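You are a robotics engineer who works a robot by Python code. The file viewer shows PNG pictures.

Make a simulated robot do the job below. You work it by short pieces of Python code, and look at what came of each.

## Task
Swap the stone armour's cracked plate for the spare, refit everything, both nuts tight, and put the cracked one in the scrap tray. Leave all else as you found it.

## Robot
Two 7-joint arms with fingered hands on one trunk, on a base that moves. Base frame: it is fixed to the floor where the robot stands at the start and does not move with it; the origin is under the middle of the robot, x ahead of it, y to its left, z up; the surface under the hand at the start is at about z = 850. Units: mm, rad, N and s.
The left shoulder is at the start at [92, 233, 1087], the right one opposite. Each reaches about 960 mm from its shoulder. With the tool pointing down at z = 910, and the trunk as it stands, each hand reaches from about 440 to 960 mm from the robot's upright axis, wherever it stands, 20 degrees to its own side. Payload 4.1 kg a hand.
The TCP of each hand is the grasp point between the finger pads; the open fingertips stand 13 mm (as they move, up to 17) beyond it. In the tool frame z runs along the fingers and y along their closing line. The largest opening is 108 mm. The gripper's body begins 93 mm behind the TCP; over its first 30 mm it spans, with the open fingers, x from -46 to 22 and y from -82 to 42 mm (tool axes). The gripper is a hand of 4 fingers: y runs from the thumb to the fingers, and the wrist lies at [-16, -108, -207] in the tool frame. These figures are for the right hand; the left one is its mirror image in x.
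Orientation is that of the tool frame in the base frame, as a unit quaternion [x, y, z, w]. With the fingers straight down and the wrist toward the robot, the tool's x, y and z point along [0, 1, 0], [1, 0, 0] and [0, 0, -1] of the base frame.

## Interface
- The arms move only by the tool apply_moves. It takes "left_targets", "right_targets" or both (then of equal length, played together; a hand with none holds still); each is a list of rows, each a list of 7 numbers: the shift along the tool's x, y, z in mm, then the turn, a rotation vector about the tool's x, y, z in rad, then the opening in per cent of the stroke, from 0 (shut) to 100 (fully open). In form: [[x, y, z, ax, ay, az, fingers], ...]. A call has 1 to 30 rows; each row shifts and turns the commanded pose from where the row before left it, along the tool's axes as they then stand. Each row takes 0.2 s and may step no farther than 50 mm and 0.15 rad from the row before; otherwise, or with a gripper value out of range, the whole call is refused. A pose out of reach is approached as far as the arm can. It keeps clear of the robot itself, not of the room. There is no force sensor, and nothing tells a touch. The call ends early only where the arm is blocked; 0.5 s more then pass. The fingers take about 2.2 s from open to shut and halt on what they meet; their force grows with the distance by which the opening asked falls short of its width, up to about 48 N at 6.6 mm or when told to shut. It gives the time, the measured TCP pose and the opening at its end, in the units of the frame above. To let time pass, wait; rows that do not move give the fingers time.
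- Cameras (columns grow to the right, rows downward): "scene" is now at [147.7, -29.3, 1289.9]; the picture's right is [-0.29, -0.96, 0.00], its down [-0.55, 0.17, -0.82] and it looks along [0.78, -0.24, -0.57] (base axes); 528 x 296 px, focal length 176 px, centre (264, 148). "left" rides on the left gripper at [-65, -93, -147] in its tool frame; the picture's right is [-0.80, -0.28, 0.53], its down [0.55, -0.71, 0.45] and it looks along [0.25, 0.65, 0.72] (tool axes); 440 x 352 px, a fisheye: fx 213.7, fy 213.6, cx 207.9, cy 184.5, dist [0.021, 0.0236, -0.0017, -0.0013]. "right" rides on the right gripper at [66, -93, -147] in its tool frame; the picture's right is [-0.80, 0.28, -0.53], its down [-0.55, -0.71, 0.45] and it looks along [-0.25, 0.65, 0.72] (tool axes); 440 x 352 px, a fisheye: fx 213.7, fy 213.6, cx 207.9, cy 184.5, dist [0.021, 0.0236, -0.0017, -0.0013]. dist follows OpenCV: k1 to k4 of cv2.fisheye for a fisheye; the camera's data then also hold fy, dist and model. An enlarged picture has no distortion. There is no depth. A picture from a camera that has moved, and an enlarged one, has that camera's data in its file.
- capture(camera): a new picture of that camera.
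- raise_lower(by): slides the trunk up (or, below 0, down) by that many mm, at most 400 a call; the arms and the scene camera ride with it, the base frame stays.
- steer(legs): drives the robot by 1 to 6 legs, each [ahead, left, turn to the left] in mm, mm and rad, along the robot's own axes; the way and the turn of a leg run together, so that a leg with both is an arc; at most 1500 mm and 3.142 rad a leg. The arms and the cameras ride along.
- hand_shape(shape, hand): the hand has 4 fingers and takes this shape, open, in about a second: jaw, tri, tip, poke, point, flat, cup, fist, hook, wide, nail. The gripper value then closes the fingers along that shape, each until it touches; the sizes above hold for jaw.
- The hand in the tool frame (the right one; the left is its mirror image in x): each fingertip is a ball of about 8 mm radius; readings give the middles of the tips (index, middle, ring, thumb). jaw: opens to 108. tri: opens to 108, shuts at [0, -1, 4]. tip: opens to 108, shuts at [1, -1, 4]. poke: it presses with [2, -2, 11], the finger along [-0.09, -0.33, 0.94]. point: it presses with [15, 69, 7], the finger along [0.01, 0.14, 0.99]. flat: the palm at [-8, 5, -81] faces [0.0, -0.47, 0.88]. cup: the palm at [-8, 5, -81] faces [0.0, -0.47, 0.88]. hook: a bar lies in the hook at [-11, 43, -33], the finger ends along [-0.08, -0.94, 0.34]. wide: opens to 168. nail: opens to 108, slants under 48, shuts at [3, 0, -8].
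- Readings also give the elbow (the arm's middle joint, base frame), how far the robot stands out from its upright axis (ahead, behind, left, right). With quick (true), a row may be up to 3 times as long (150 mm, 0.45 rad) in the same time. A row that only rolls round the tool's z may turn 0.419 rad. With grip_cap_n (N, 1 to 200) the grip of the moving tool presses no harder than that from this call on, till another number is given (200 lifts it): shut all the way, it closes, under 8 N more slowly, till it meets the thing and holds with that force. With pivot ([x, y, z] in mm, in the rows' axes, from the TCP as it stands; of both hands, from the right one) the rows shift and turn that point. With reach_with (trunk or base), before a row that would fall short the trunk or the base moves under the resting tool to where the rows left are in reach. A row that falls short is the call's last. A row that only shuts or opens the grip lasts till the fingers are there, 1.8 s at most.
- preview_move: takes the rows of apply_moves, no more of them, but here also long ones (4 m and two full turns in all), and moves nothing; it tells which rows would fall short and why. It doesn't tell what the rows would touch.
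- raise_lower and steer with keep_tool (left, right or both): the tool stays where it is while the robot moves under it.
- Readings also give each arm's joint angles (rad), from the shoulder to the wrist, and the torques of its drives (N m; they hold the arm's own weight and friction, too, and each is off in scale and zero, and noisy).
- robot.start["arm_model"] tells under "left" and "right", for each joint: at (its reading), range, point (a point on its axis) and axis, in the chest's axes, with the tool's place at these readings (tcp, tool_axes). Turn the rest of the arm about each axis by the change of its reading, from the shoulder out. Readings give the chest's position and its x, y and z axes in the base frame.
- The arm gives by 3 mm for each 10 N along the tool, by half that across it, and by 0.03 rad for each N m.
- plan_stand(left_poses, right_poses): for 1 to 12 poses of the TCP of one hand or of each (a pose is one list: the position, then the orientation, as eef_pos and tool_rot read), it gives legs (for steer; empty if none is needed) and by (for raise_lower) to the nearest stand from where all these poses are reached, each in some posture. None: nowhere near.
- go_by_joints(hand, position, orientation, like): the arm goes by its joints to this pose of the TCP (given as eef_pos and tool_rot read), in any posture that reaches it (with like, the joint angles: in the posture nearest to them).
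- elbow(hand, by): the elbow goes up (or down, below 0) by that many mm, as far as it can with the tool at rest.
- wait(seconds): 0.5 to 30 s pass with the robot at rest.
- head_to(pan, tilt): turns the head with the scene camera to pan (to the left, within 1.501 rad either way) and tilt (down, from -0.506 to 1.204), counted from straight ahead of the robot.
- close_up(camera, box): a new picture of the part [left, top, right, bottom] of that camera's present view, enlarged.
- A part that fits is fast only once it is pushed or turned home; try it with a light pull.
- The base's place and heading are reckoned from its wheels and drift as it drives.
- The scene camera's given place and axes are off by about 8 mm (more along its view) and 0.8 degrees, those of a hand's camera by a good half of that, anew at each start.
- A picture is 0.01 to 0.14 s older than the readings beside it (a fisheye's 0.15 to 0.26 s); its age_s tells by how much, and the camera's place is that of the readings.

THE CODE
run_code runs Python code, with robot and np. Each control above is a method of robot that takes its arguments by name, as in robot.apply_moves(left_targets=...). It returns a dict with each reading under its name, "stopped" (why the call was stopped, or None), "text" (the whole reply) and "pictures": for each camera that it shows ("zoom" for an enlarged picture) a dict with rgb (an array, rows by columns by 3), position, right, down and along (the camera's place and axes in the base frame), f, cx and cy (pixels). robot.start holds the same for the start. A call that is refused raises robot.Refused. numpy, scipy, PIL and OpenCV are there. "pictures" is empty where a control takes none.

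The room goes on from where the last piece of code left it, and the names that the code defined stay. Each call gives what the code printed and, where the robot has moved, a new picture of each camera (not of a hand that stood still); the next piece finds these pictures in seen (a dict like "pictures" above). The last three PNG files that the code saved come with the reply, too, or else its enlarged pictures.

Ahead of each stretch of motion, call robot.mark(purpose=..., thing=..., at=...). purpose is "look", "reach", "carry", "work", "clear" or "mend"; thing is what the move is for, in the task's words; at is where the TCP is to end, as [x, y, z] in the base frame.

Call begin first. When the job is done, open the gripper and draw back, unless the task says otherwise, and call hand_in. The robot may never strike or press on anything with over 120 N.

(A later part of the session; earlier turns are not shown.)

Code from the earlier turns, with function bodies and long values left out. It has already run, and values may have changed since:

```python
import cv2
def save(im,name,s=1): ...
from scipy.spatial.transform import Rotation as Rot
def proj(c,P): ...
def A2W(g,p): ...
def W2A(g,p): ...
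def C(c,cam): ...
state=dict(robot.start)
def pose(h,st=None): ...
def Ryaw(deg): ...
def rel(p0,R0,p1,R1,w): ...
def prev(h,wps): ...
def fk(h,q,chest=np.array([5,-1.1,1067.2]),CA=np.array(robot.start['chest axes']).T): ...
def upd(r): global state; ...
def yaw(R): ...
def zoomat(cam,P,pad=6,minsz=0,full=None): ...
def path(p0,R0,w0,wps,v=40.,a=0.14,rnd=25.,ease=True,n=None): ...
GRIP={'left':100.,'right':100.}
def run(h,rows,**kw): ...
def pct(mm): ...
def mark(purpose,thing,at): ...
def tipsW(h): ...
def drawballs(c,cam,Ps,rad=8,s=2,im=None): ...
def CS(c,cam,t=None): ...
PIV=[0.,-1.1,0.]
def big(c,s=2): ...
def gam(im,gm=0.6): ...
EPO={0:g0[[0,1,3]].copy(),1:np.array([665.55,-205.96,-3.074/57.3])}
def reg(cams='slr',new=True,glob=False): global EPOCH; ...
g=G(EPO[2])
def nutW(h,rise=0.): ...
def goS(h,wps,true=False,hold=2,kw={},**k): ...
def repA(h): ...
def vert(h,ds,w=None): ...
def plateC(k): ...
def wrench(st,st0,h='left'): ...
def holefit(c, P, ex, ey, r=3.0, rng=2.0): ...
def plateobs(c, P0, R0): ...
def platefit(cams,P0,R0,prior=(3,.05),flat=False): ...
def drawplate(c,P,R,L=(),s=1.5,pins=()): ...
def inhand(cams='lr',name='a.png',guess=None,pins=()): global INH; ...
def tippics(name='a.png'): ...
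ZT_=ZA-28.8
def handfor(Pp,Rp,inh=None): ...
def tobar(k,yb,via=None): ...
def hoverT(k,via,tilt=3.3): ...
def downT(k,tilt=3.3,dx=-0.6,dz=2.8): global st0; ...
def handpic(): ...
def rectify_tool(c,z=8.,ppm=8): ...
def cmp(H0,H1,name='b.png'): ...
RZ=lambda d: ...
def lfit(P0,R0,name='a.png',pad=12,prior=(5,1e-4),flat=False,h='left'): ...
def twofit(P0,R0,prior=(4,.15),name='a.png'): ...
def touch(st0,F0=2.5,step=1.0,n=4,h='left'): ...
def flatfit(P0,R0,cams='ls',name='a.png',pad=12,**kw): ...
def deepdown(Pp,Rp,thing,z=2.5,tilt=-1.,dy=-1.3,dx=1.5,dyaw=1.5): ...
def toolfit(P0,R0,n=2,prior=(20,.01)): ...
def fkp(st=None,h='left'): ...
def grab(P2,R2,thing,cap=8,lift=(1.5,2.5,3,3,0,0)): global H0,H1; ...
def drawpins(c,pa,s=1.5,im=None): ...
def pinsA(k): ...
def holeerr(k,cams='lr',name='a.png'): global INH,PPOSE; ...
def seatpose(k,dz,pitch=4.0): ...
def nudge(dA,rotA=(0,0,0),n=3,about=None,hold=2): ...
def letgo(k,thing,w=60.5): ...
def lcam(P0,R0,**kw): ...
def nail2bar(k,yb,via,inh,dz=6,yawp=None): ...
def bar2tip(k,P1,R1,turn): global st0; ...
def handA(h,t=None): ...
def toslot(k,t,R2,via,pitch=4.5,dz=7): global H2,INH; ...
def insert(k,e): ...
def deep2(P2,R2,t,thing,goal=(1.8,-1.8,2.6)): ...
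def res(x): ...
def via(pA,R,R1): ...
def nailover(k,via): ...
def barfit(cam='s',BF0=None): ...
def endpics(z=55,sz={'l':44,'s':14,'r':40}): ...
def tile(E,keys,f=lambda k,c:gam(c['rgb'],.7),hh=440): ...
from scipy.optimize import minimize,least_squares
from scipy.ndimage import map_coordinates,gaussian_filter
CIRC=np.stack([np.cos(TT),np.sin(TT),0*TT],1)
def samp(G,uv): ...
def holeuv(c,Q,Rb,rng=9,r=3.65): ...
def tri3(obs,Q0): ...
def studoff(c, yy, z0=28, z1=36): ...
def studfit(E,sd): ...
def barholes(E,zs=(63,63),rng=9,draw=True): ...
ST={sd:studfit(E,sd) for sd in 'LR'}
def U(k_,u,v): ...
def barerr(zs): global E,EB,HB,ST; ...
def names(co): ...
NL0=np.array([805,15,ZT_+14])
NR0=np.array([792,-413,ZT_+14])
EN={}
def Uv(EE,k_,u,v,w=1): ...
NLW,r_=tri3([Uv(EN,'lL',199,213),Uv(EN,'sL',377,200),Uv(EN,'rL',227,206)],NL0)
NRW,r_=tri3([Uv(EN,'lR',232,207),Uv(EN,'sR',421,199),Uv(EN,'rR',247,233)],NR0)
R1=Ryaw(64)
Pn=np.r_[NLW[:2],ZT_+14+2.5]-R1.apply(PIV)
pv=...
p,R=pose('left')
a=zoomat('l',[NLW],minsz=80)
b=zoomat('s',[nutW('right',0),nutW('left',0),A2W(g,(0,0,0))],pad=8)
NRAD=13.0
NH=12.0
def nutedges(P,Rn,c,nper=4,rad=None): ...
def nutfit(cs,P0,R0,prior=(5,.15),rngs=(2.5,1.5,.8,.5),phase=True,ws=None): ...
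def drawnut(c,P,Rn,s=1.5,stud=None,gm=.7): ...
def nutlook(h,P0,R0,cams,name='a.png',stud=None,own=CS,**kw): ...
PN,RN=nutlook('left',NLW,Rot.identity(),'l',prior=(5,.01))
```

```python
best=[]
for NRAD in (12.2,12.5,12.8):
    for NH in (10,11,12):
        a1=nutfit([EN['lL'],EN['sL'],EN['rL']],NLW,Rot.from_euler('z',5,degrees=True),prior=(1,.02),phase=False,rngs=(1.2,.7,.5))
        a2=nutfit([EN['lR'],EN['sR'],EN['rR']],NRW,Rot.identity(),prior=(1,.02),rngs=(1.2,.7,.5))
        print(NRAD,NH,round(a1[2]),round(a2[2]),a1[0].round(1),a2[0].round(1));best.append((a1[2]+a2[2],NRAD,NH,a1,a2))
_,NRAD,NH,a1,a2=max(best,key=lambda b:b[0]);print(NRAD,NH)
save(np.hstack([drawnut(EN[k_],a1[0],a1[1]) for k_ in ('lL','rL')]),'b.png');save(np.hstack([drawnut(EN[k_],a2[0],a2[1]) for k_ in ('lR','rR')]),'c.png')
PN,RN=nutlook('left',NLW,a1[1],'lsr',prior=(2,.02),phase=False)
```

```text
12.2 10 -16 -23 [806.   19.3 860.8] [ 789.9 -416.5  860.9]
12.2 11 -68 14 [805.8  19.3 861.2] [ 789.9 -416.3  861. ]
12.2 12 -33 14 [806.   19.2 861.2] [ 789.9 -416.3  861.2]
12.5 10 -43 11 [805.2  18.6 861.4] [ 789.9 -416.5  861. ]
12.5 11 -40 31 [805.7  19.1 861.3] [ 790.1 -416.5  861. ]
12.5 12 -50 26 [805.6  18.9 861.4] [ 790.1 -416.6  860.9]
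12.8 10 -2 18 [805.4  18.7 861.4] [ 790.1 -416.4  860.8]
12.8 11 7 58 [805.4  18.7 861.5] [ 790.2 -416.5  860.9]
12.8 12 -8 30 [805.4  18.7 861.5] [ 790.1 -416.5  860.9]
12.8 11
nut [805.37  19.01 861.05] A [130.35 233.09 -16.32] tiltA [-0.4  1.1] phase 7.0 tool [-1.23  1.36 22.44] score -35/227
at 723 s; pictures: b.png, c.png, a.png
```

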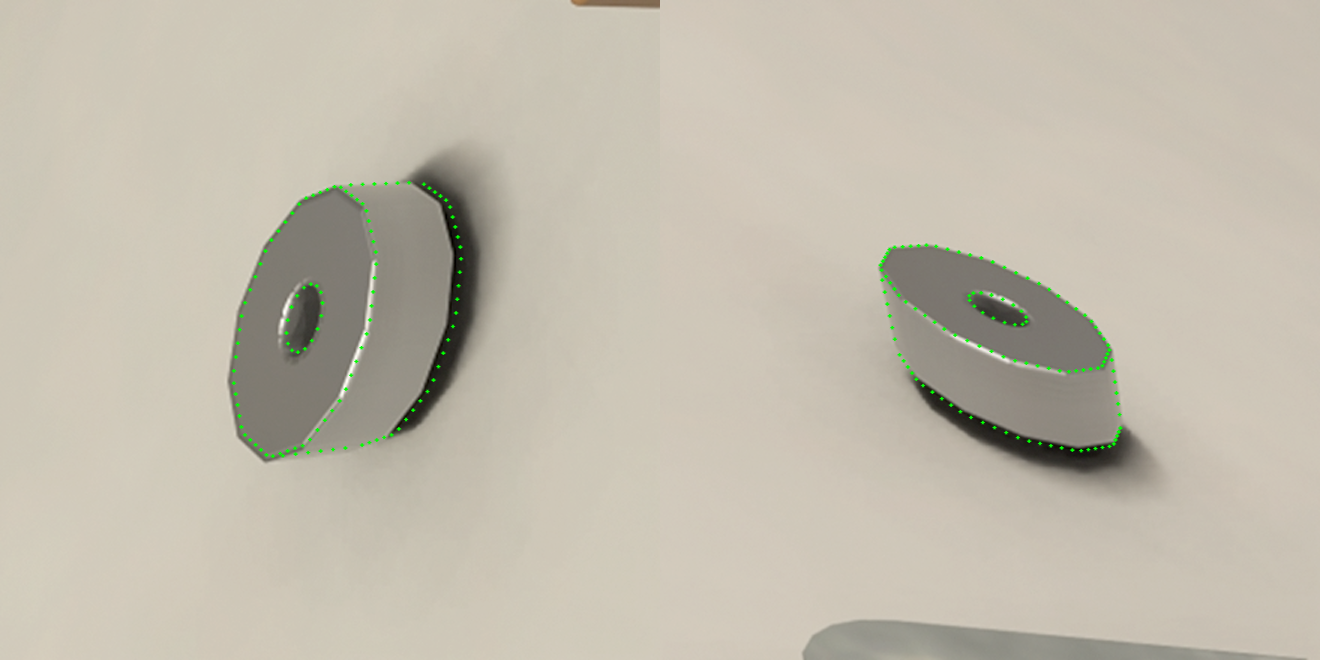

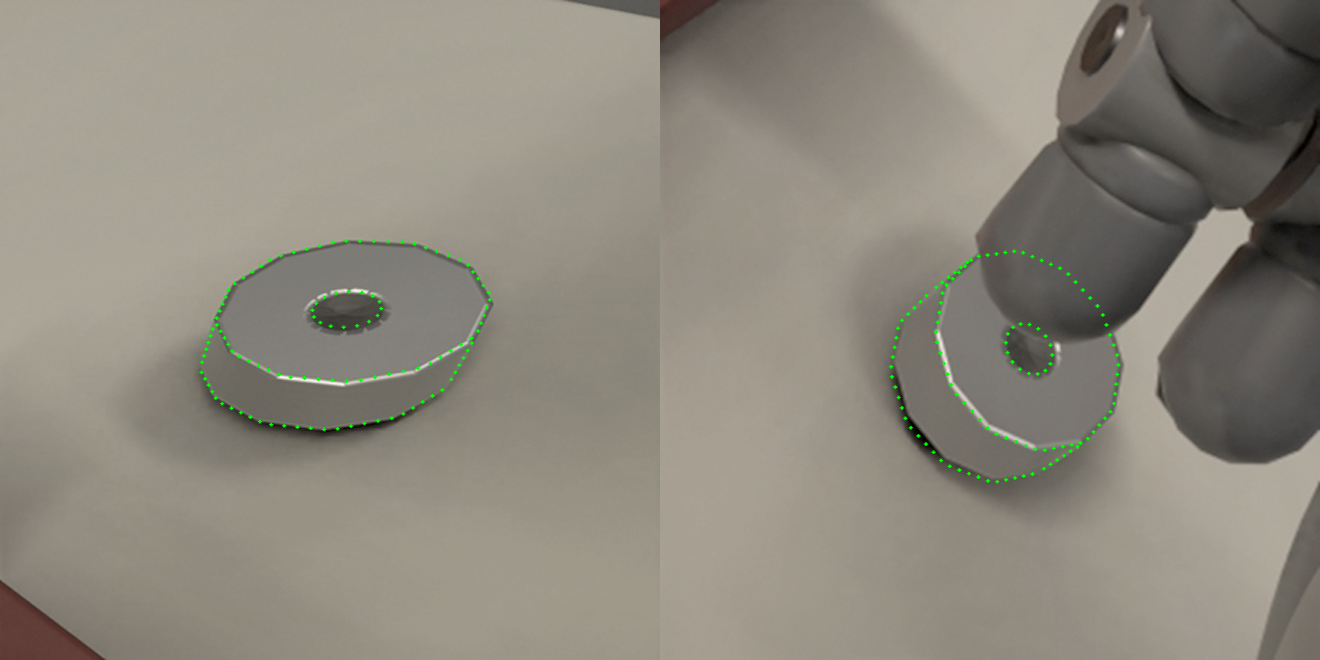

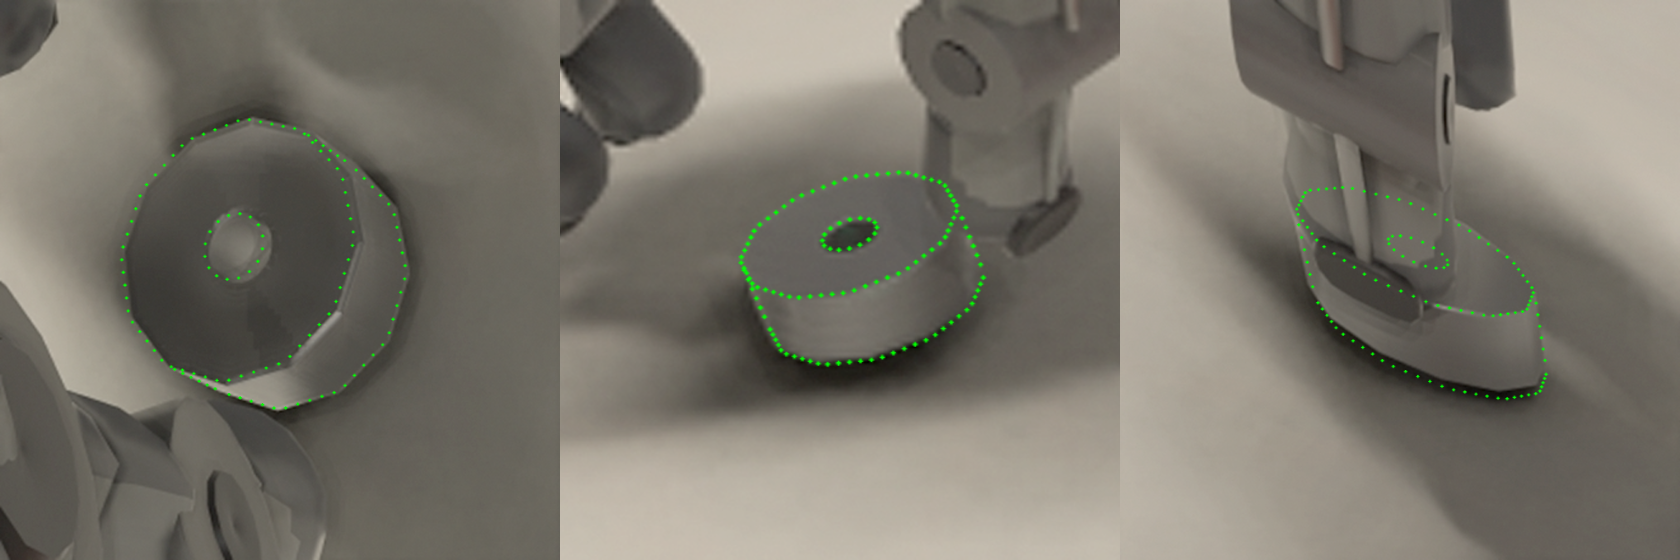

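```python
NRAD,NH=12.8,10.8
st0=state;w=pct(39);mark('reach','left nut',Pn);f0=fkp()
run('left',[[-0.4,0.8,3.5,0,0,0,w],[-0.3,0.7,5.5,0,0,0,w],[0,0.2,5,0,0,0,w],[0,0,3,0,0,0,w],[0,0,1.6,0,0,0,w],[0,0,0,0,0,0,w],[0,0,0,0,0,0,w]]);print(fkp()-f0,wrench(state,st0)[2])
reg('sr');PN,RN=nutlook('left',PN,RN,'ls',prior=(2,.02),phase=False);print(state['left_fingertips'])
```

```text
[  1.69   3.36 -19.36] (0, array([ 0.1,  0.1, -0.2]), 1.57)
board [ 663.4  -207.3    -2.87] {'s': 36, 'r': 36}
nut [804.29  18.84 861.61] A [129.37 232.92 -15.76] tiltA [ 0.  -0.5] phase 6.9 tool [ 1.82 -1.96  2.9 ] score 4/161
[[-8.7, 26.3, 4.9], [8.6, 26.8, 4.7], [27.3, -6.6, -60.3], [2.4, -26.2, 2.7]]
at 725 s; pictures: scene, left, a.png
```

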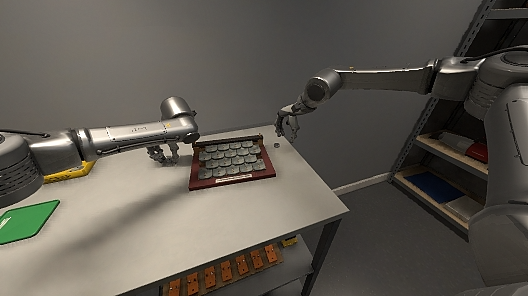

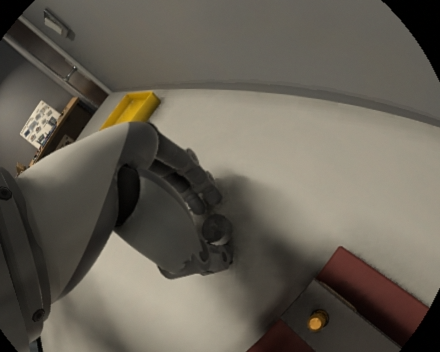

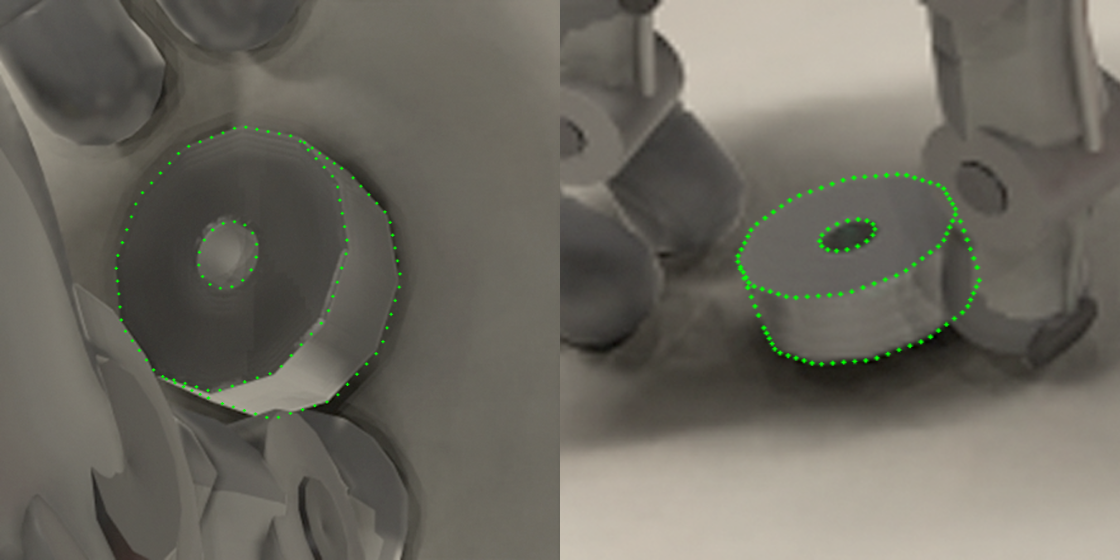

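```python
run('left',[[0.9,-0.3,0.3,0,0,0,GRIP['left']],[0,0,0,0,0,0,0]],grip_cap_n=6);upd(robot.wait(seconds=1.6));print(state['left_width'],state['left_fingertips'],wrench(state,st0)[2])
mark('carry','left nut',nutW('left',6));f0=fkp()
run('left',vert('left',(1.2,2.2,3.5,4,3,0,0)));reg('sr');p,R=pose('left')
PN,RN=nutlook('left',p+R.apply([0.3,-2,2.8]),RN,'ls',prior=(3,.15));print(state['left_width'],state['left_fingertips'])
```

```text
15.2 [[-9.0, 14.8, 4.7], [9.0, 12.4, 4.1], [27.1, -6.4, -67.3], [2.3, -21.1, 2.6]] (0, array([-0.2, -0.1, -0.9]), 0.62)
board [ 663.41 -207.31   -2.85] {'s': 36, 'r': 36}
nut [806.68  19.48 874.56] A [131.82 233.63  -2.81] tiltA [3.2 3.7] phase 0.9 tool [-1.9   0.01  4.73] score -22/144
15.2 [[-9.0, 14.8, 4.7], [9.0, 12.4, 4.1], [27.1, -6.4, -67.3], [2.3, -21.1, 2.6]]
at 730 s; pictures: scene, left, a.png
```

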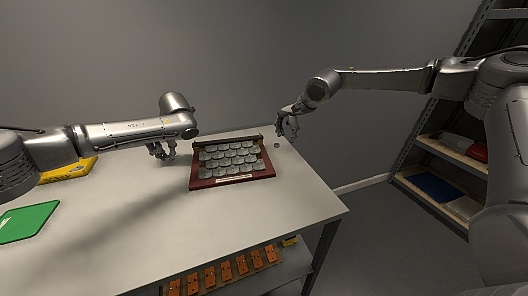

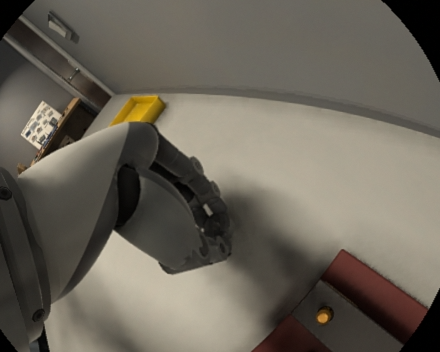

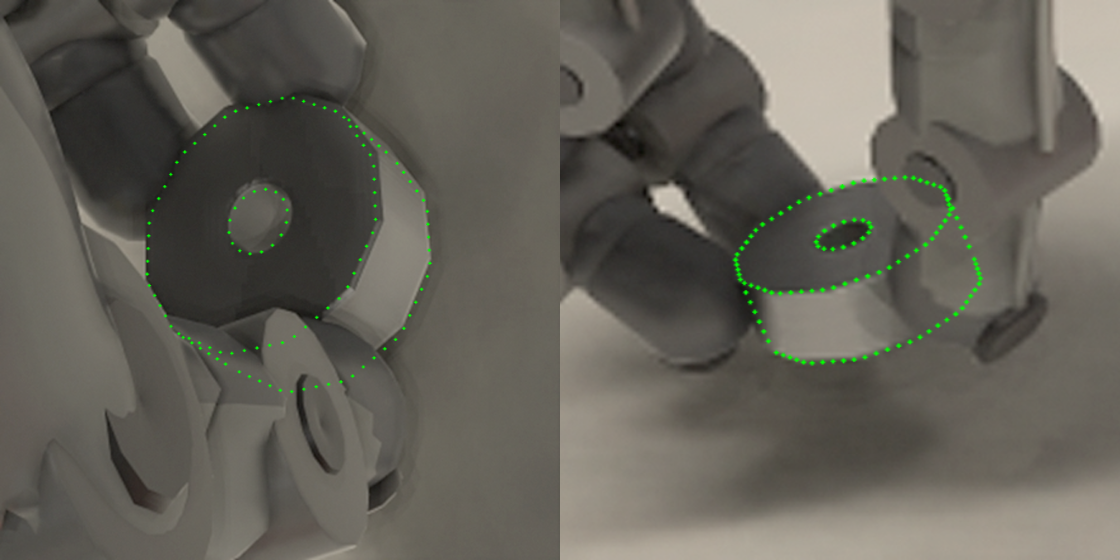

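```python
def alignz(ax,fr=1.):
    v=np.cross(ax,[0,0,1]);return Rot.from_rotvec(v*fr)
def nutover(h,PN,RN,sd,via,gap=4.5,fr=.9,**kw):
    global NIN
    p,R=handA(h);NIN=(R.inv().apply(PN-p),R.inv()*RN);R1=alignz(RN.apply([0,0,1]),fr)*R
    P=A2W(g,(*ST[sd],48+13.5+gap))-R1.apply(NIN[0]);mark('carry',h+' nut',P-[0,0,gap+7])
    goS(h,via(p,R1,P)+[(P+[0,0,7],R1,0),(P,R1,0)],true=True,v=16,rnd=15,hold=3)
    return nuterr(h,sd,**kw)
def nuterr(h,sd,cams='lsr',name='a.png',phase=False,prior=(3,.12)):
    global NIN,PN,RN
    reg('slr');p,R=handA(h);S=A2W(g,(*ST[sd],48));PN,RN=nutlook(h,p+R.apply(NIN[0]),R*NIN[1],cams,name=name,stud=S,prior=prior,phase=phase)
    NIN=(R.inv().apply(PN-p),R.inv()*RN);eb=W2A(g,PN+RN.apply([0,0,-13.5]))-np.r_[ST[sd],48];tl=Rot.from_euler('z',-g[3]).apply(RN.apply([0,0,1]))[:2]*57.3
    print('bore-stud',eb.round(2),'tilt',tl.round(1),'w',state[h+'_width']);return eb,tl
eb,tl=nutover('left',PN,RN,'L',lambda p,R1,P:[(p+[0,-4,50],R1,0),(P+[0,45,14],R1,0)])
```

```text
board [ 663.73 -206.81   -2.75] {'s': 36, 'l': 9, 'r': 36}
nut [808.94 -87.89 943.91] A [139.33 125.76  66.54] tiltA [-1.1 -1.7] phase 0.5 tool [-0.71 -0.33  4.63] score -33/233
bore-stud [ 0.36 -0.69  5.05] tilt [-1.1 -1.7] w 16.3
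at 733 s; pictures: scene, left, a.png
```

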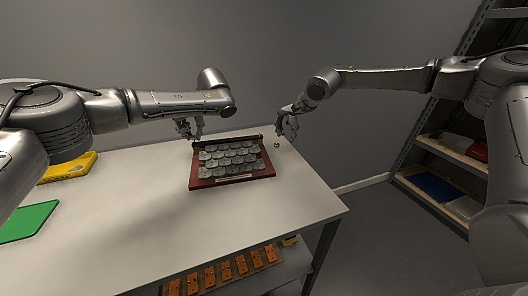

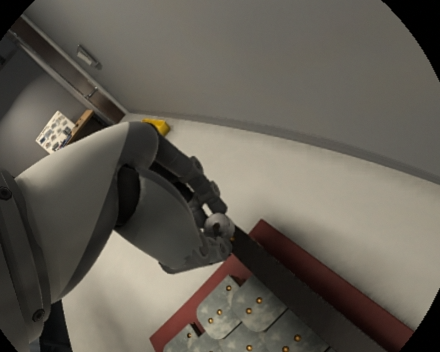

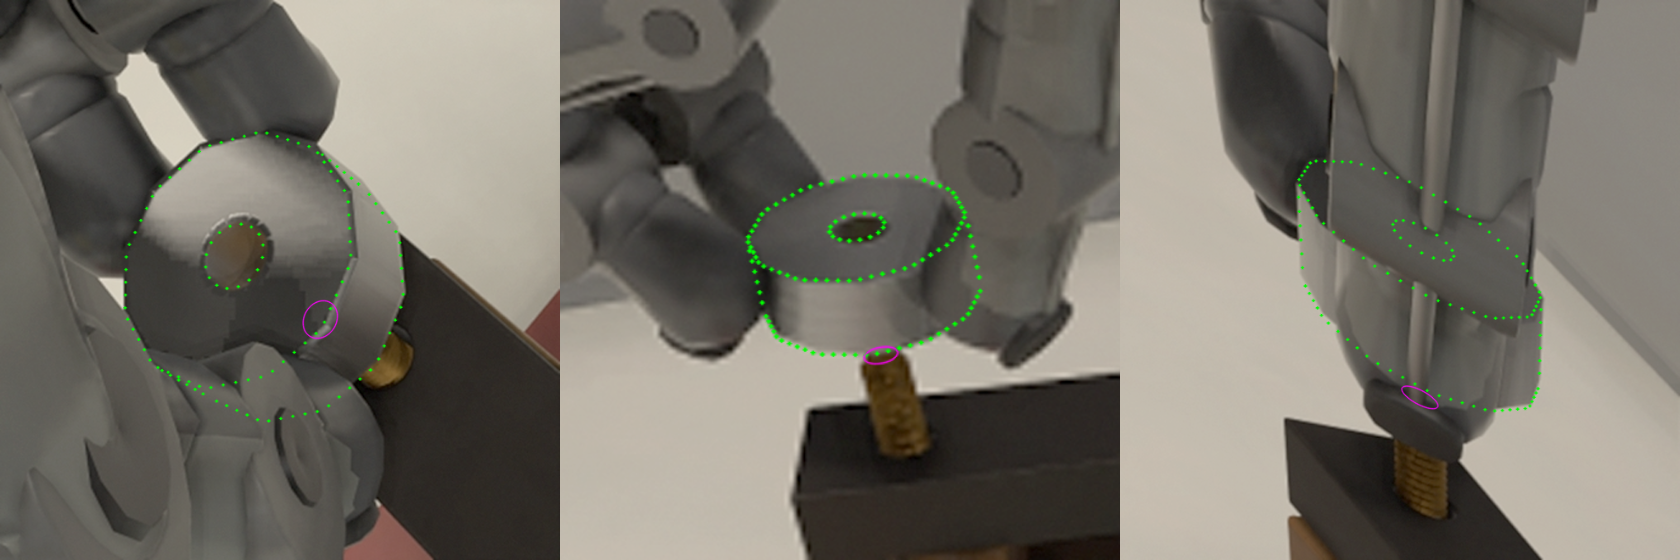

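```python
def nudgeh(h,dA,rotA=(0,0,0),about=None,n=3,hold=2,**kw):
    p,R=pose(h);d=RZ(dA);dR=Rot.from_rotvec(RZ(np.radians(rotA)))
    if about is None:about=p+R.apply(NIN[0]+NIN[1].apply([0,0,-13.5]))
    P=about+d+dR.apply(p-about);w=GRIP[h]
    return run(h,path(p,R,w,[(P,dR*R,w)],n=n)+[[0,0,0,0,0,0,w]]*hold,**kw)
st0=state
nudgeh('left',[-0.3,0.35,-3.6],[-1.0,0.6,0],n=3,hold=2);eb,tl=nuterr('left','L',name='b.png')
if np.hypot(*eb[:2])<1.0:
    nudgeh('left',[-eb[0]*.5,-eb[1]*.5,-eb[2]-4.0],n=5,hold=2);eb,tl=nuterr('left','L');print(wrench(state,st0)[2])
```

```text
board [ 664.11 -207.06   -2.8 ] {'s': 36, 'l': 9, 'r': 36}
nut [808.7  -87.19 940.5 ] A [138.57 126.79  63.13] tiltA [-1.1 -1.3] phase 29.7 tool [-2.29  0.9   4.65] score -30/231
bore-stud [-0.41  0.23  1.63] tilt [-1.1 -1.3] w 16.2
board [ 664.05 -207.23   -2.82] {'s': 36, 'l': 8, 'r': 36}
nut [810.12 -86.85 934.97] A [139.96 127.44  57.6 ] tiltA [-0.3  0.5] phase 27.7 tool [-1.79 -0.53  6.09] score -33/222
bore-stud [ 0.81  0.46 -3.9 ] tilt [-0.3  0.5] w 14.7
(0, array([ 0.3, -0.2,  0.2]), 0.5)
at 736 s; pictures: scene, left, b.png, a.png
```

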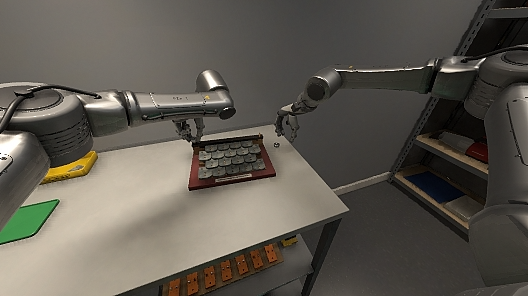

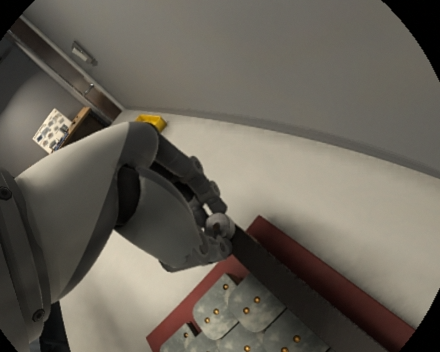

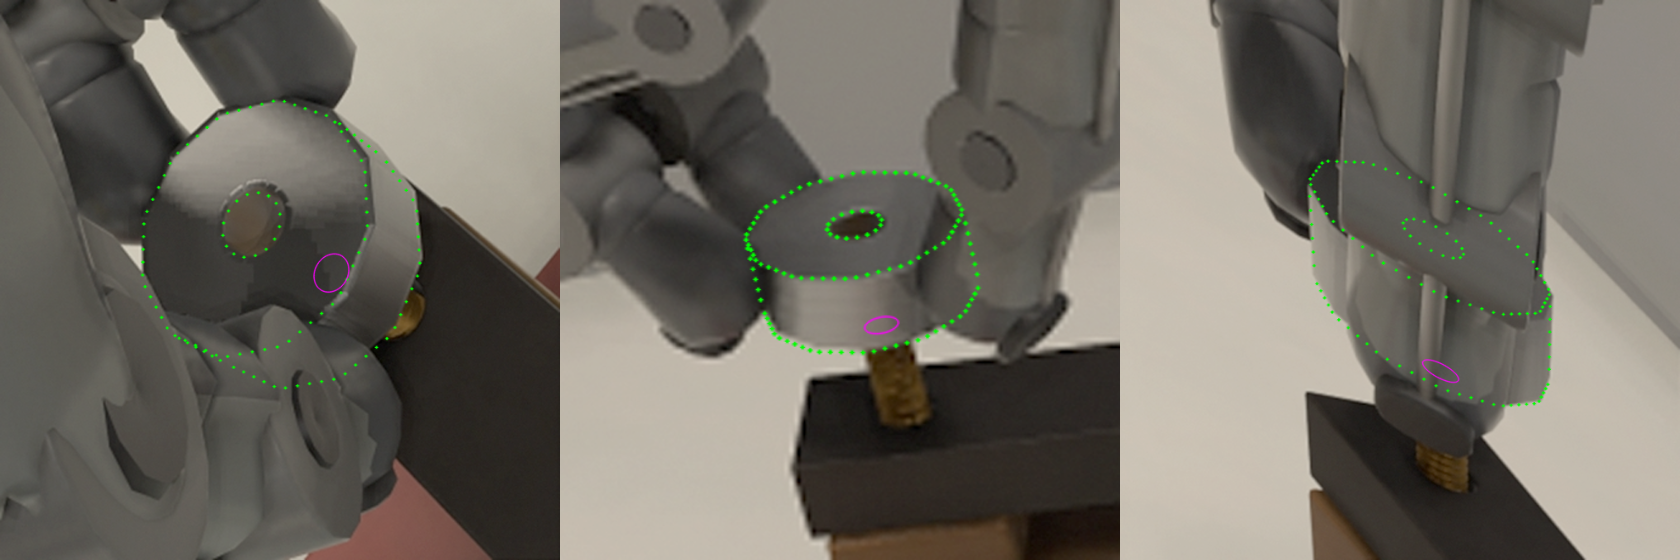

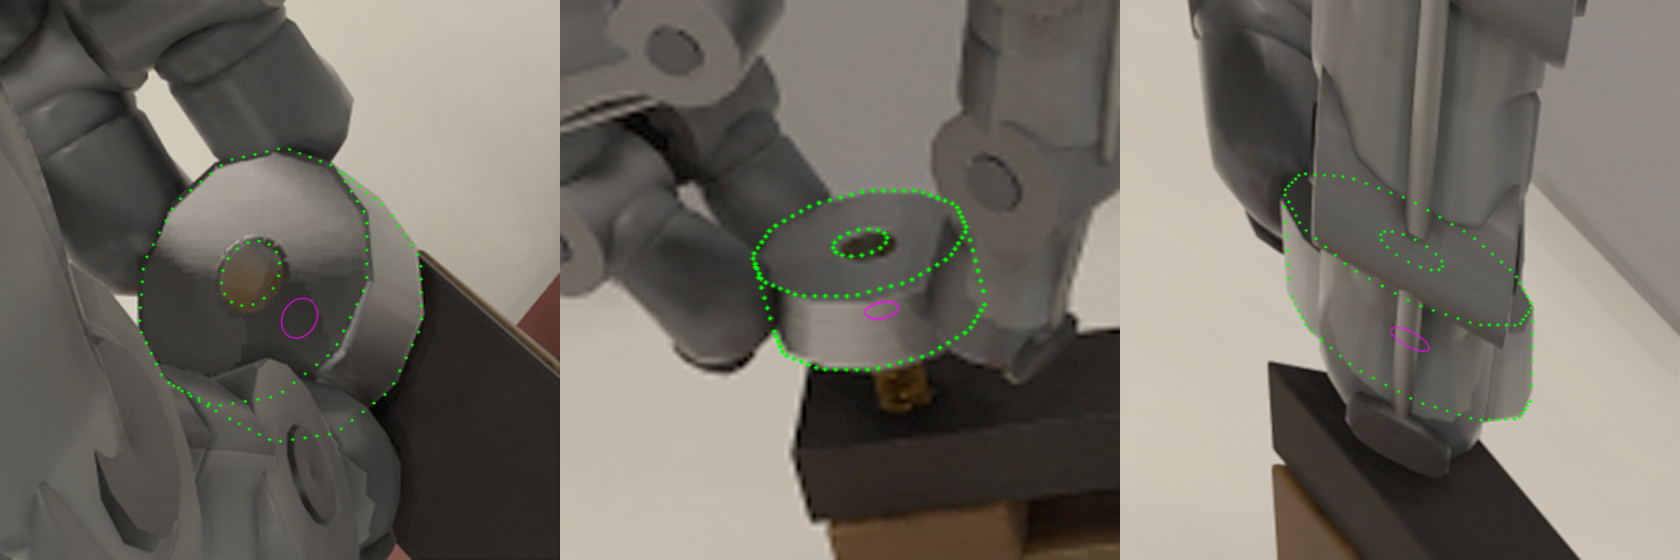

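```python
f0=fkp();nudgeh('left',[-0.2,-0.1,-4.3],n=4,hold=2);touch(st0,F0=2.0,step=0.9,n=3);print(fkp()-f0);eb,tl=nuterr('left','L');print(wrench(state,st0)[2])
```

```text
touch z [807.4 -86.  933.3] F [ 0.9 -0.2 -3.5]
[-0.17 -1.14 -5.14]
board [ 663.66 -207.13   -2.8 ] {'s': 36, 'l': 9, 'r': 36}
nut [809.05 -87.13 930.44] A [139.36 126.95  53.07] tiltA [ 0.7 -0.4] phase 29.7 tool [-1.44 -1.3   4.98] score -34/222
bore-stud [-0.04  0.19 -8.43] tilt [ 0.7 -0.4] w 15.5
(0, array([ 0.9, -0.2, -3.5]), 0.62)
at 740 s; pictures: scene, left, a.png
```

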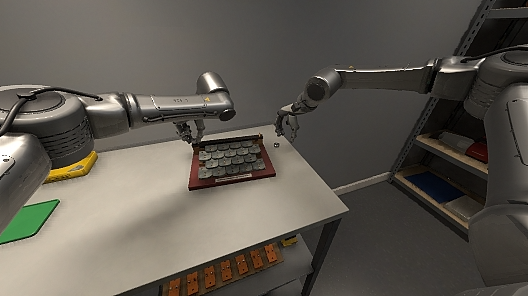

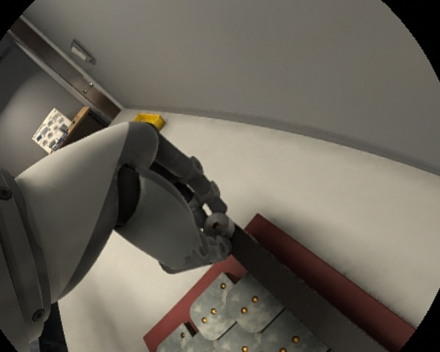

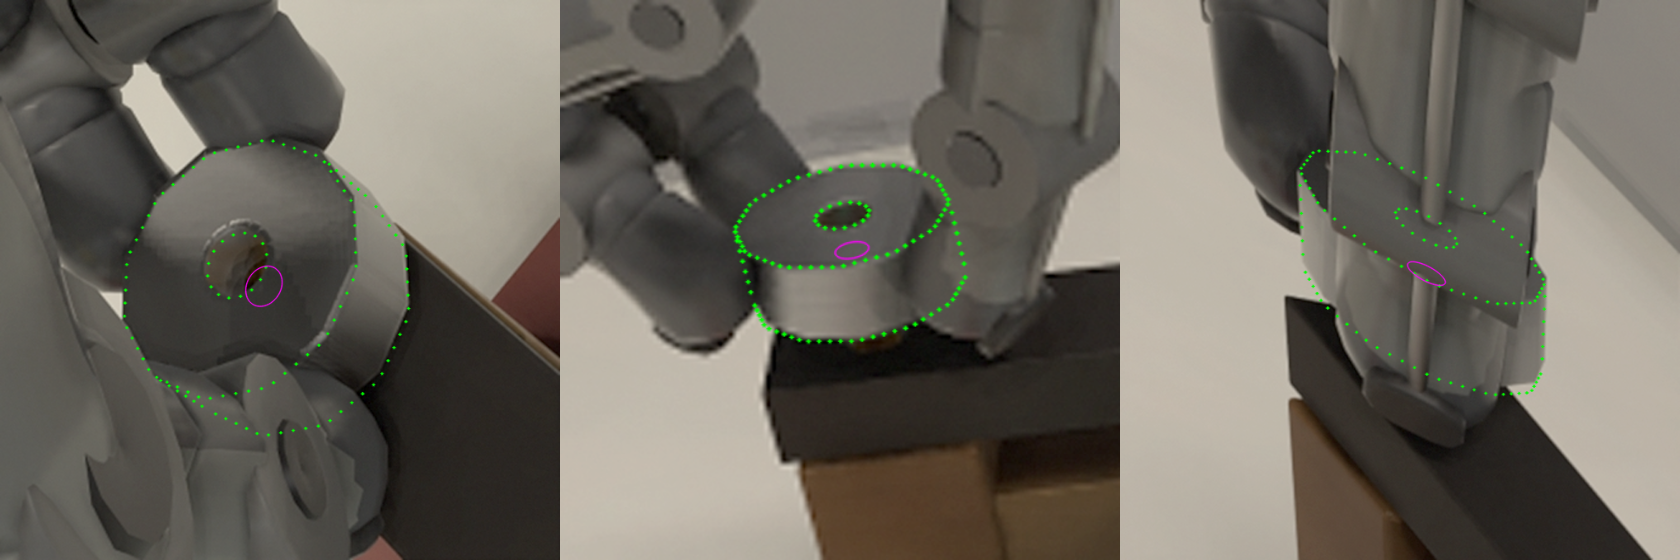

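```python
def screw(h,deg,dz,piv,step=0.125,**kw):
    p,R=pose(h);up=R.inv().apply([0,0,1.]);T_=np.radians(abs(deg));N=max(2,int(np.ceil(T_/step+0.9)));wt=np.ones(N);wt[0]=.6;wt[-1]=.5;wt/=wt.sum()
    rows=[[*map(float,up*dz*q),*map(float,up*np.radians(deg)*q),0.] for q in wt]
    mark('work',h+' nut',p+[0,0,dz]);return run(h,rows+[[0,0,0,0,0,0,0]],pivot=[float(v) for v in piv],**kw)
y0=yaw(pose('left')[1]);r=screw('left',-88-y0,-0.5,[-1.0,-1.1,6]);print(r['stopped'],y0,yaw(pose('left')[1]),state['left_joint torques'])
TD={'left':y0-yaw(pose('left')[1]),'right':0}
eb,tl=nuterr('left','L',phase=True)
```

```text
None 64.007030545644 -88.02532727878148 [27.27, 8.96, 6.83, 0.78, -0.68, -0.77, 0.17]
board [ 663.75 -208.61   -2.89] {'s': 36, 'l': 36, 'r': 36}
nut [808.62 -89.35 929.84] A [138.67 126.42  52.48] tiltA [-0.5 -1.1] phase 0.5 tool [-1.51 -0.29  2.62] score -29/213
bore-stud [-0.44 -0.18 -9.02] tilt [-0.5 -1.1] w 15.4
at 745 s; pictures: scene, left, a.png
```

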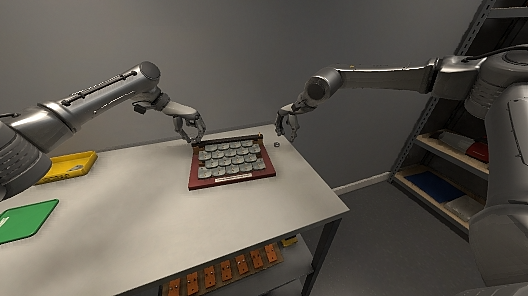

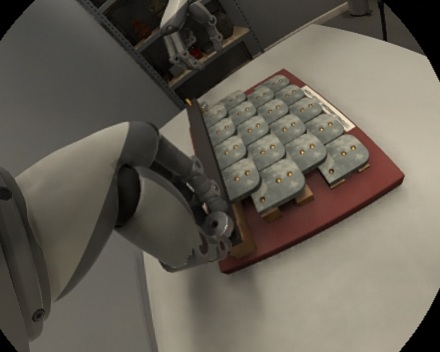

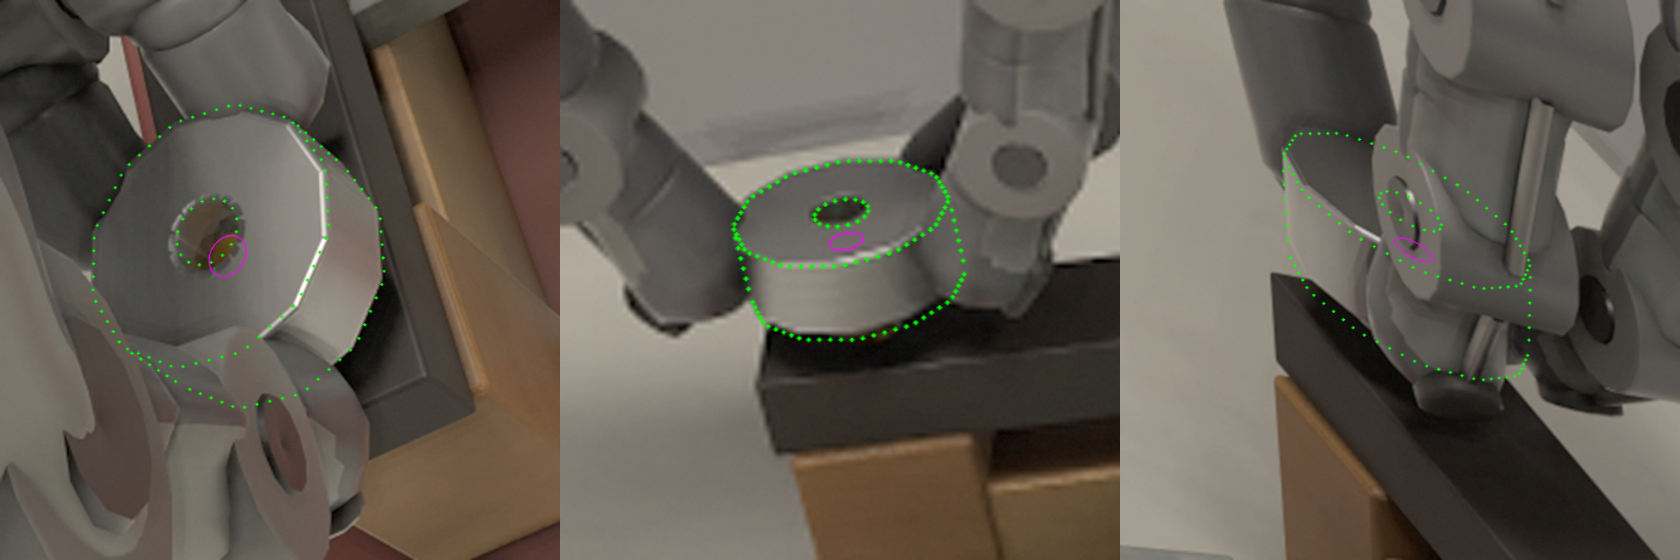

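```python
NTOP={'left':52.55,'right':53.1};SD={'left':'L','right':'R'}
def nutin(h,ztop,name='a.png',cams=None):
    # nut top centre in the tool frame, from the hand's own camera and the known height
    N=A2W(g,(*ST[SD[h]],ztop));p,R=pose(h);c=C(zoomat(h[0],N+np.array([[a,b,z] for a in (-17,17) for b in (-17,17) for z in (3,-17)]),pad=0),h[0])
    P,Rn,sc,n=nutfit([c],N,Rot.identity(),prior=(2.5,.005),rngs=(3,1.8,1,.5));d=P-c['position'];P1=c['position']+d*(N[2]-c['position'][2])/d[2]
    t1=R.inv().apply(P1-p);pa,Ra_=handA(h);t2=Ra_.inv().apply(N-pa)
    ph=(R.inv()*Rn).apply([1,0,0]);ph=np.degrees(np.arctan2(ph[1],ph[0]))%30
    if name:save(drawnut(c,P,Rn,1.5),name)
    return t1,t2,ph,Rn.as_euler('zyx',degrees=True)[0]%30
def swing2(h,to,ztop,op=40,step=0.24,up=2.6):
    p,R=pose(h);a0=yaw(R);N=A2W(g,(*ST[SD[h]],ztop))
    n=int(np.ceil(abs(np.radians(to-a0))/step))+1;wt=np.ones(n);wt[0]=.6;wt[-1]=.4;s=np.cumsum(wt)/wt.sum()
    P1=N+[0,0,up]-Ryaw(to).apply(PIV);d=P1-p;rows=[[0,0,0,0,0,0,pct(op)]];pp,RR=p,R
    tilt=(Rot.from_euler('z',to-a0,degrees=True)*R).inv()*Ryaw(to)
    for q in s:
        R1=Rot.from_euler('z',(to-a0)*q,degrees=True)*R*Rot.from_rotvec(tilt.as_rotvec()*q);p1=p+d*q+[0,0,1.5*np.sin(np.pi*q)]
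        rows.append([float(x) for x in rel(pp,RR,p1,R1,pct(op))]);pp,RR=p1,R1
    mark('reach',h+' nut',P1);r=run(h,rows+[[0,0,0,0,0,0,pct(op)]],quick=True)
    if r['stopped']:print('STOP',r['stopped'])
    return r
def regrip(h,a0,cap,up=2.6):
    swing2(h,a0,NTOP[h],up=up);reg('slr');t1,t2,ph,phw=nutin(h,NTOP[h],None);e=(t1+t2)/2-np.array([PIV[0],PIV[1],up]);print(' in tool',t1.round(1),t2.round(1),'phase w %.1f'%phw)
    if np.abs(e).max()>6:raise RuntimeError('nut not where expected')
    mark('work',h+' nut',pose(h)[0]);run(h,[[float(e[0]*.7),float(e[1]*.7),float(e[2]*.8),0,0,0,pct(33)],[0,0,0,0,0,0,0]],grip_cap_n=cap)
def Mz(st,st0,h):
    q=np.array(st[h+'_joint angles']);p,Rt,pts_,axs=fk(h,q);J=np.vstack([np.cross(axs,(p-pts_)/1000).T,axs.T]);dt=np.array(st[h+'_joint torques'])-np.array(st0[h+'_joint torques'])
    w=1/np.array([.8,.8,.6,.5,.1,.1,.05]);A_=J.T[:,[0,1,2,5]]*w[:,None];x=np.linalg.lstsq(A_,dt*w,rcond=None)[0];return x.round(2)
def cyc(h,a0,a1,cap=8):
    regrip(h,a0,cap);y0=yaw(pose(h)[1]);r=screw(h,a1-y0,(a1-y0)/360,PIV);d=y0-yaw(pose(h)[1]);TD[h]+=d;NTOP[h]-=(d-3)/360
    reg('slr');P,Rn=nutlook(h,A2W(g,(*ST[SD[h]],NTOP[h])),Rot.identity(),'lsr',stud=A2W(g,(*ST[SD[h]],48)),prior=(1.5,.01))
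    print('turned %.0f total %.0f expect top %.2f'%(d,TD[h],NTOP[h]),r['stopped'],'w',state[h+'_width'],'tau',state[h+'_joint torques'][4:]);return r
r=cyc('left',66,-91)
```

```text
board [ 663.61 -207.42   -2.74] {'s': 36, 'l': 11, 'r': 36}
 in tool [-1.  -0.3  1.4] [-0.7 -0.2  2.8] phase w 28.9
board [ 662.48 -208.06   -2.63] {'s': 36, 'l': 36, 'r': 36}
nut [807.15 -87.66 929.79] A [138.99 126.91  52.42] tiltA [0.9 0.7] phase 4.9 tool [-2.08 -2.57  1.02] score -22/220
turned 158 total 310 expect top 52.12 None w 17.5 tau [-1.01, -0.55, 0.11]
at 757 s; pictures: scene, left, a.png
```

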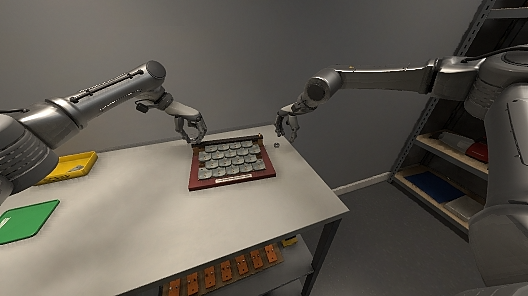

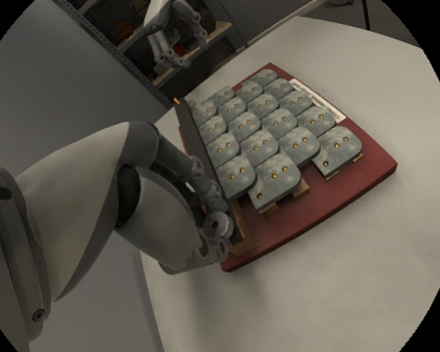

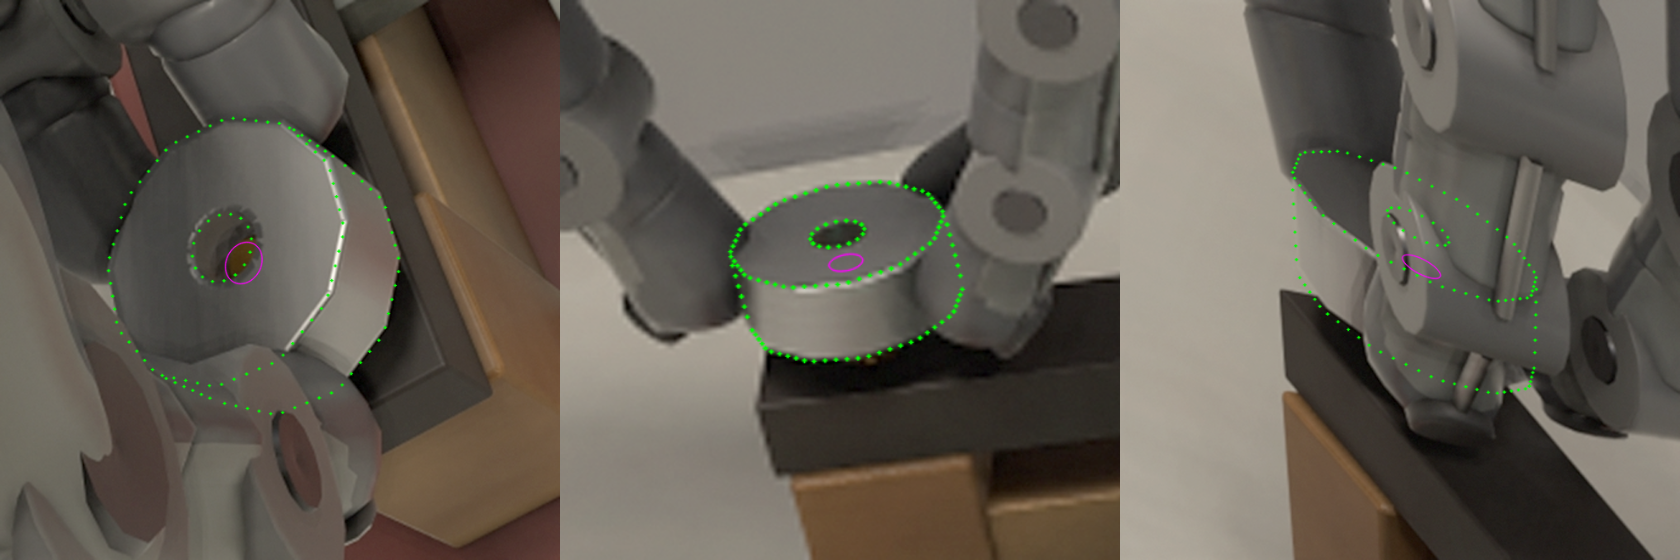

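```python
PIV=[-1.1,-1.2,0.]
for i in range(3):
    r=cyc('left',66,-91)
    if r['stopped'] or np.hypot(g[0]-664,g[1]+207.5)>8:break
```

```text
board [ 662.44 -207.56   -2.5 ] {'s': 36, 'l': 9, 'r': 36}
 in tool [-0.4 -3.9  3.1] [-0.3 -4.1  4. ] phase w 6.9
board [ 660.05 -209.84   -1.93] {'s': 36, 'l': 36, 'r': 36}
nut [803.02 -87.71 929.48] A [138.77 126.87  52.11] tiltA [1.  0.3] phase 14.4 tool [-6.56 -1.07  2.08] score -0/219
turned 157 total 467 expect top 51.69 None w 12.6 tau [-0.5, -0.54, 0.19]
board [ 660.24 -208.94   -1.86] {'s': 36, 'l': 9, 'r': 36}
 in tool [-5.7  0.   2.4] [-5.3  0.6  4.7] phase w 13.8
board [ 659.62 -210.14   -1.93] {'s': 36, 'l': 36, 'r': 35}
nut [802.61 -88.12 928.9 ] A [138.8  126.75  51.53] tiltA [1.  0.5] phase 6.6 tool [-3.87 -0.19  0.51] score -7/220
turned 158 total 624 expect top 51.26 None w 18.7 tau [-1.06, -0.6, 0.13]
board [ 659.68 -208.76   -1.78] {'s': 36, 'l': 9, 'r': 36}
 in tool [-3.5 -0.5  1.5] [-3.1  0.2  4.2] phase w 8.7
board [ 659.41 -209.76   -1.76] {'s': 36, 'l': 36, 'r': 35}
nut [801.99 -87.08 928.66] A [138.75 127.    51.29] tiltA [1.  0.2] phase 14.7 tool [-2.25 -3.15  1.99] score -6/224
turned 157 total 782 expect top 50.83 None w 14.7 tau [-1.04, -0.39, 0.1]
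at 793 s; pictures: scene, left, a.png
```

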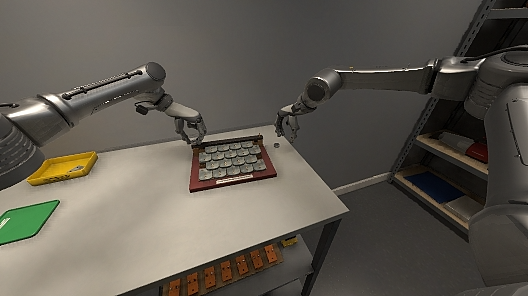

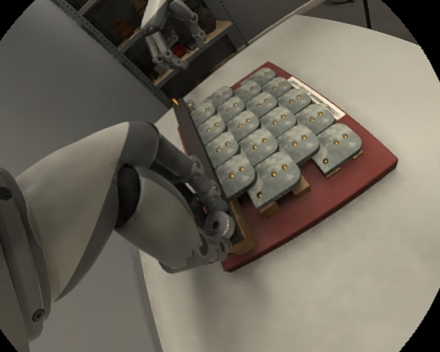

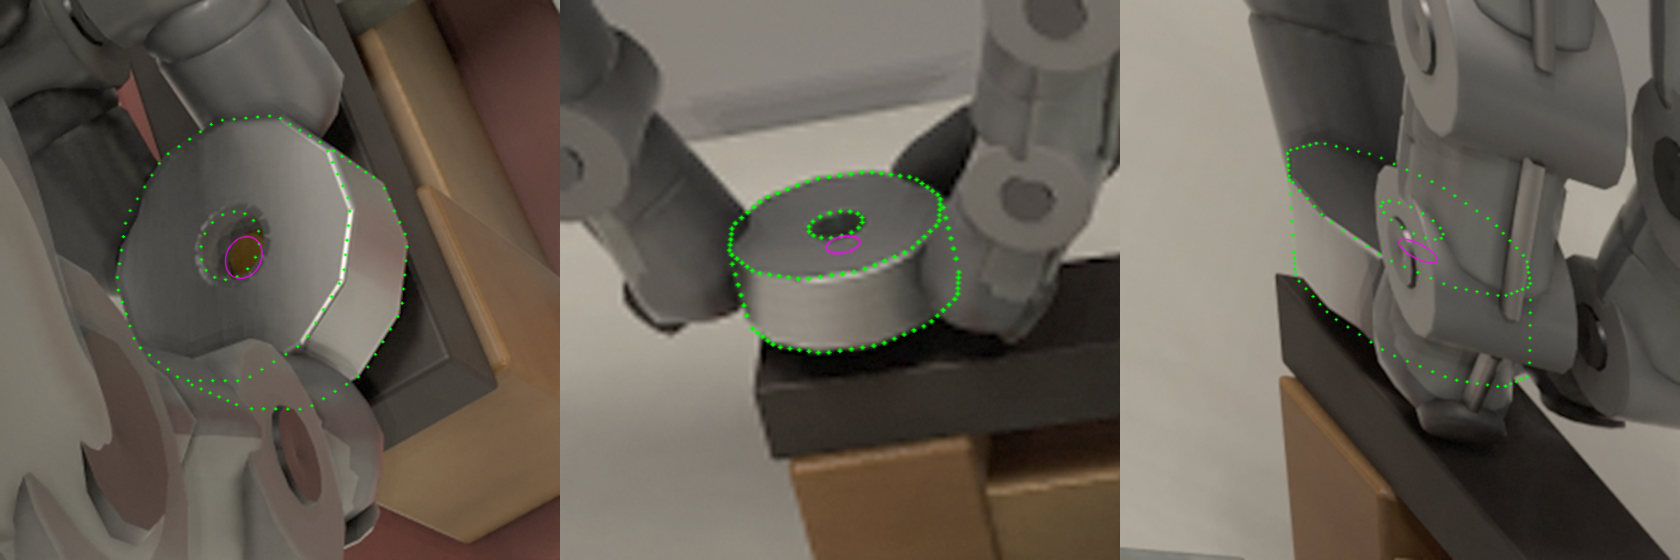

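```python
print(EPO[0]*[1,1,57.3])
NTOP['left']=51.15
def regrip(h,a0,cap,up=2.6,pause=0):
    swing2(h,a0,NTOP[h],up=up);reg('slr');t1,t2,ph,phw=nutin(h,NTOP[h],None);e=(t1+t2)/2-np.array([PIV[0],PIV[1],up]);print(' in tool',t1.round(1),t2.round(1),'phase w %.1f'%phw)
    if np.abs(e).max()>7:raise RuntimeError('nut not where expected')
    mark('work',h+' nut',pose(h)[0]);run(h,[[float(e[0]*.9),float(e[1]*.9),float(e[2]*.8),0,0,0,pct(33)],[0,0,0,0,0,0,0]]+[[0,0,0,0,0,0,0]]*pause,grip_cap_n=cap)
    return phw
for i in range(3):
    r=cyc('left',66,-91);NTOP['left']+=0.025
    if r['stopped'] or np.hypot(g[0]-664,g[1]+207.5)>12:break
```

```text
[ 666.81 -208.83   -2.65]
board [ 659.44 -208.36   -1.6 ] {'s': 36, 'l': 9, 'r': 35}
 in tool [-0.6 -2.5  2.3] [-0.4 -2.2  4.1] phase w 12.8
board [ 658.84 -209.65   -1.49] {'s': 36, 'l': 36, 'r': 35}
nut [800.68 -86.2  928.4 ] A [138.6  127.08  51.03] tiltA [1.  0.2] phase 23.4 tool [-3.94 -2.66  1.85] score -0/207
turned 157 total 938 expect top 50.72 None w 15.6 tau [-1.2, -0.33, 0.08]
board [ 658.76 -208.88   -1.36] {'s': 36, 'l': 9, 'r': 35}
 in tool [-2.8 -2.8  3.4] [-2.9 -3.   4.5] phase w 20.9
board [ 658.7  -209.45   -1.47] {'s': 36, 'l': 36, 'r': 35}
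nut [800.59 -86.15 927.78] A [138.68 126.88  50.42] tiltA [0.9 0.7] phase 7.2 tool [-1.14 -2.67  0.8 ] score -9/219
turned 157 total 1095 expect top 50.32 None w 18.4 tau [-0.95, 0.02, 0.09]
board [ 658.61 -208.73   -1.42] {'s': 36, 'l': 9, 'r': 35}
 in tool [-0.2 -0.1  3.3] [-0.3 -0.2  4.5] phase w 13.8
board [ 657.   -210.21   -0.91] {'s': 36, 'l': 36, 'r': 35}
nut [797.61 -85.34 927.37] A [138.6  127.09  50.01] tiltA [1.2 0.2] phase 14.9 tool [-4.66 -2.49  2.46] score -1/213
turned 157 total 1252 expect top 49.92 None w 13.0 tau [-2.1, 0.06, -0.13]
at 828 s; pictures: scene, left, a.png
```

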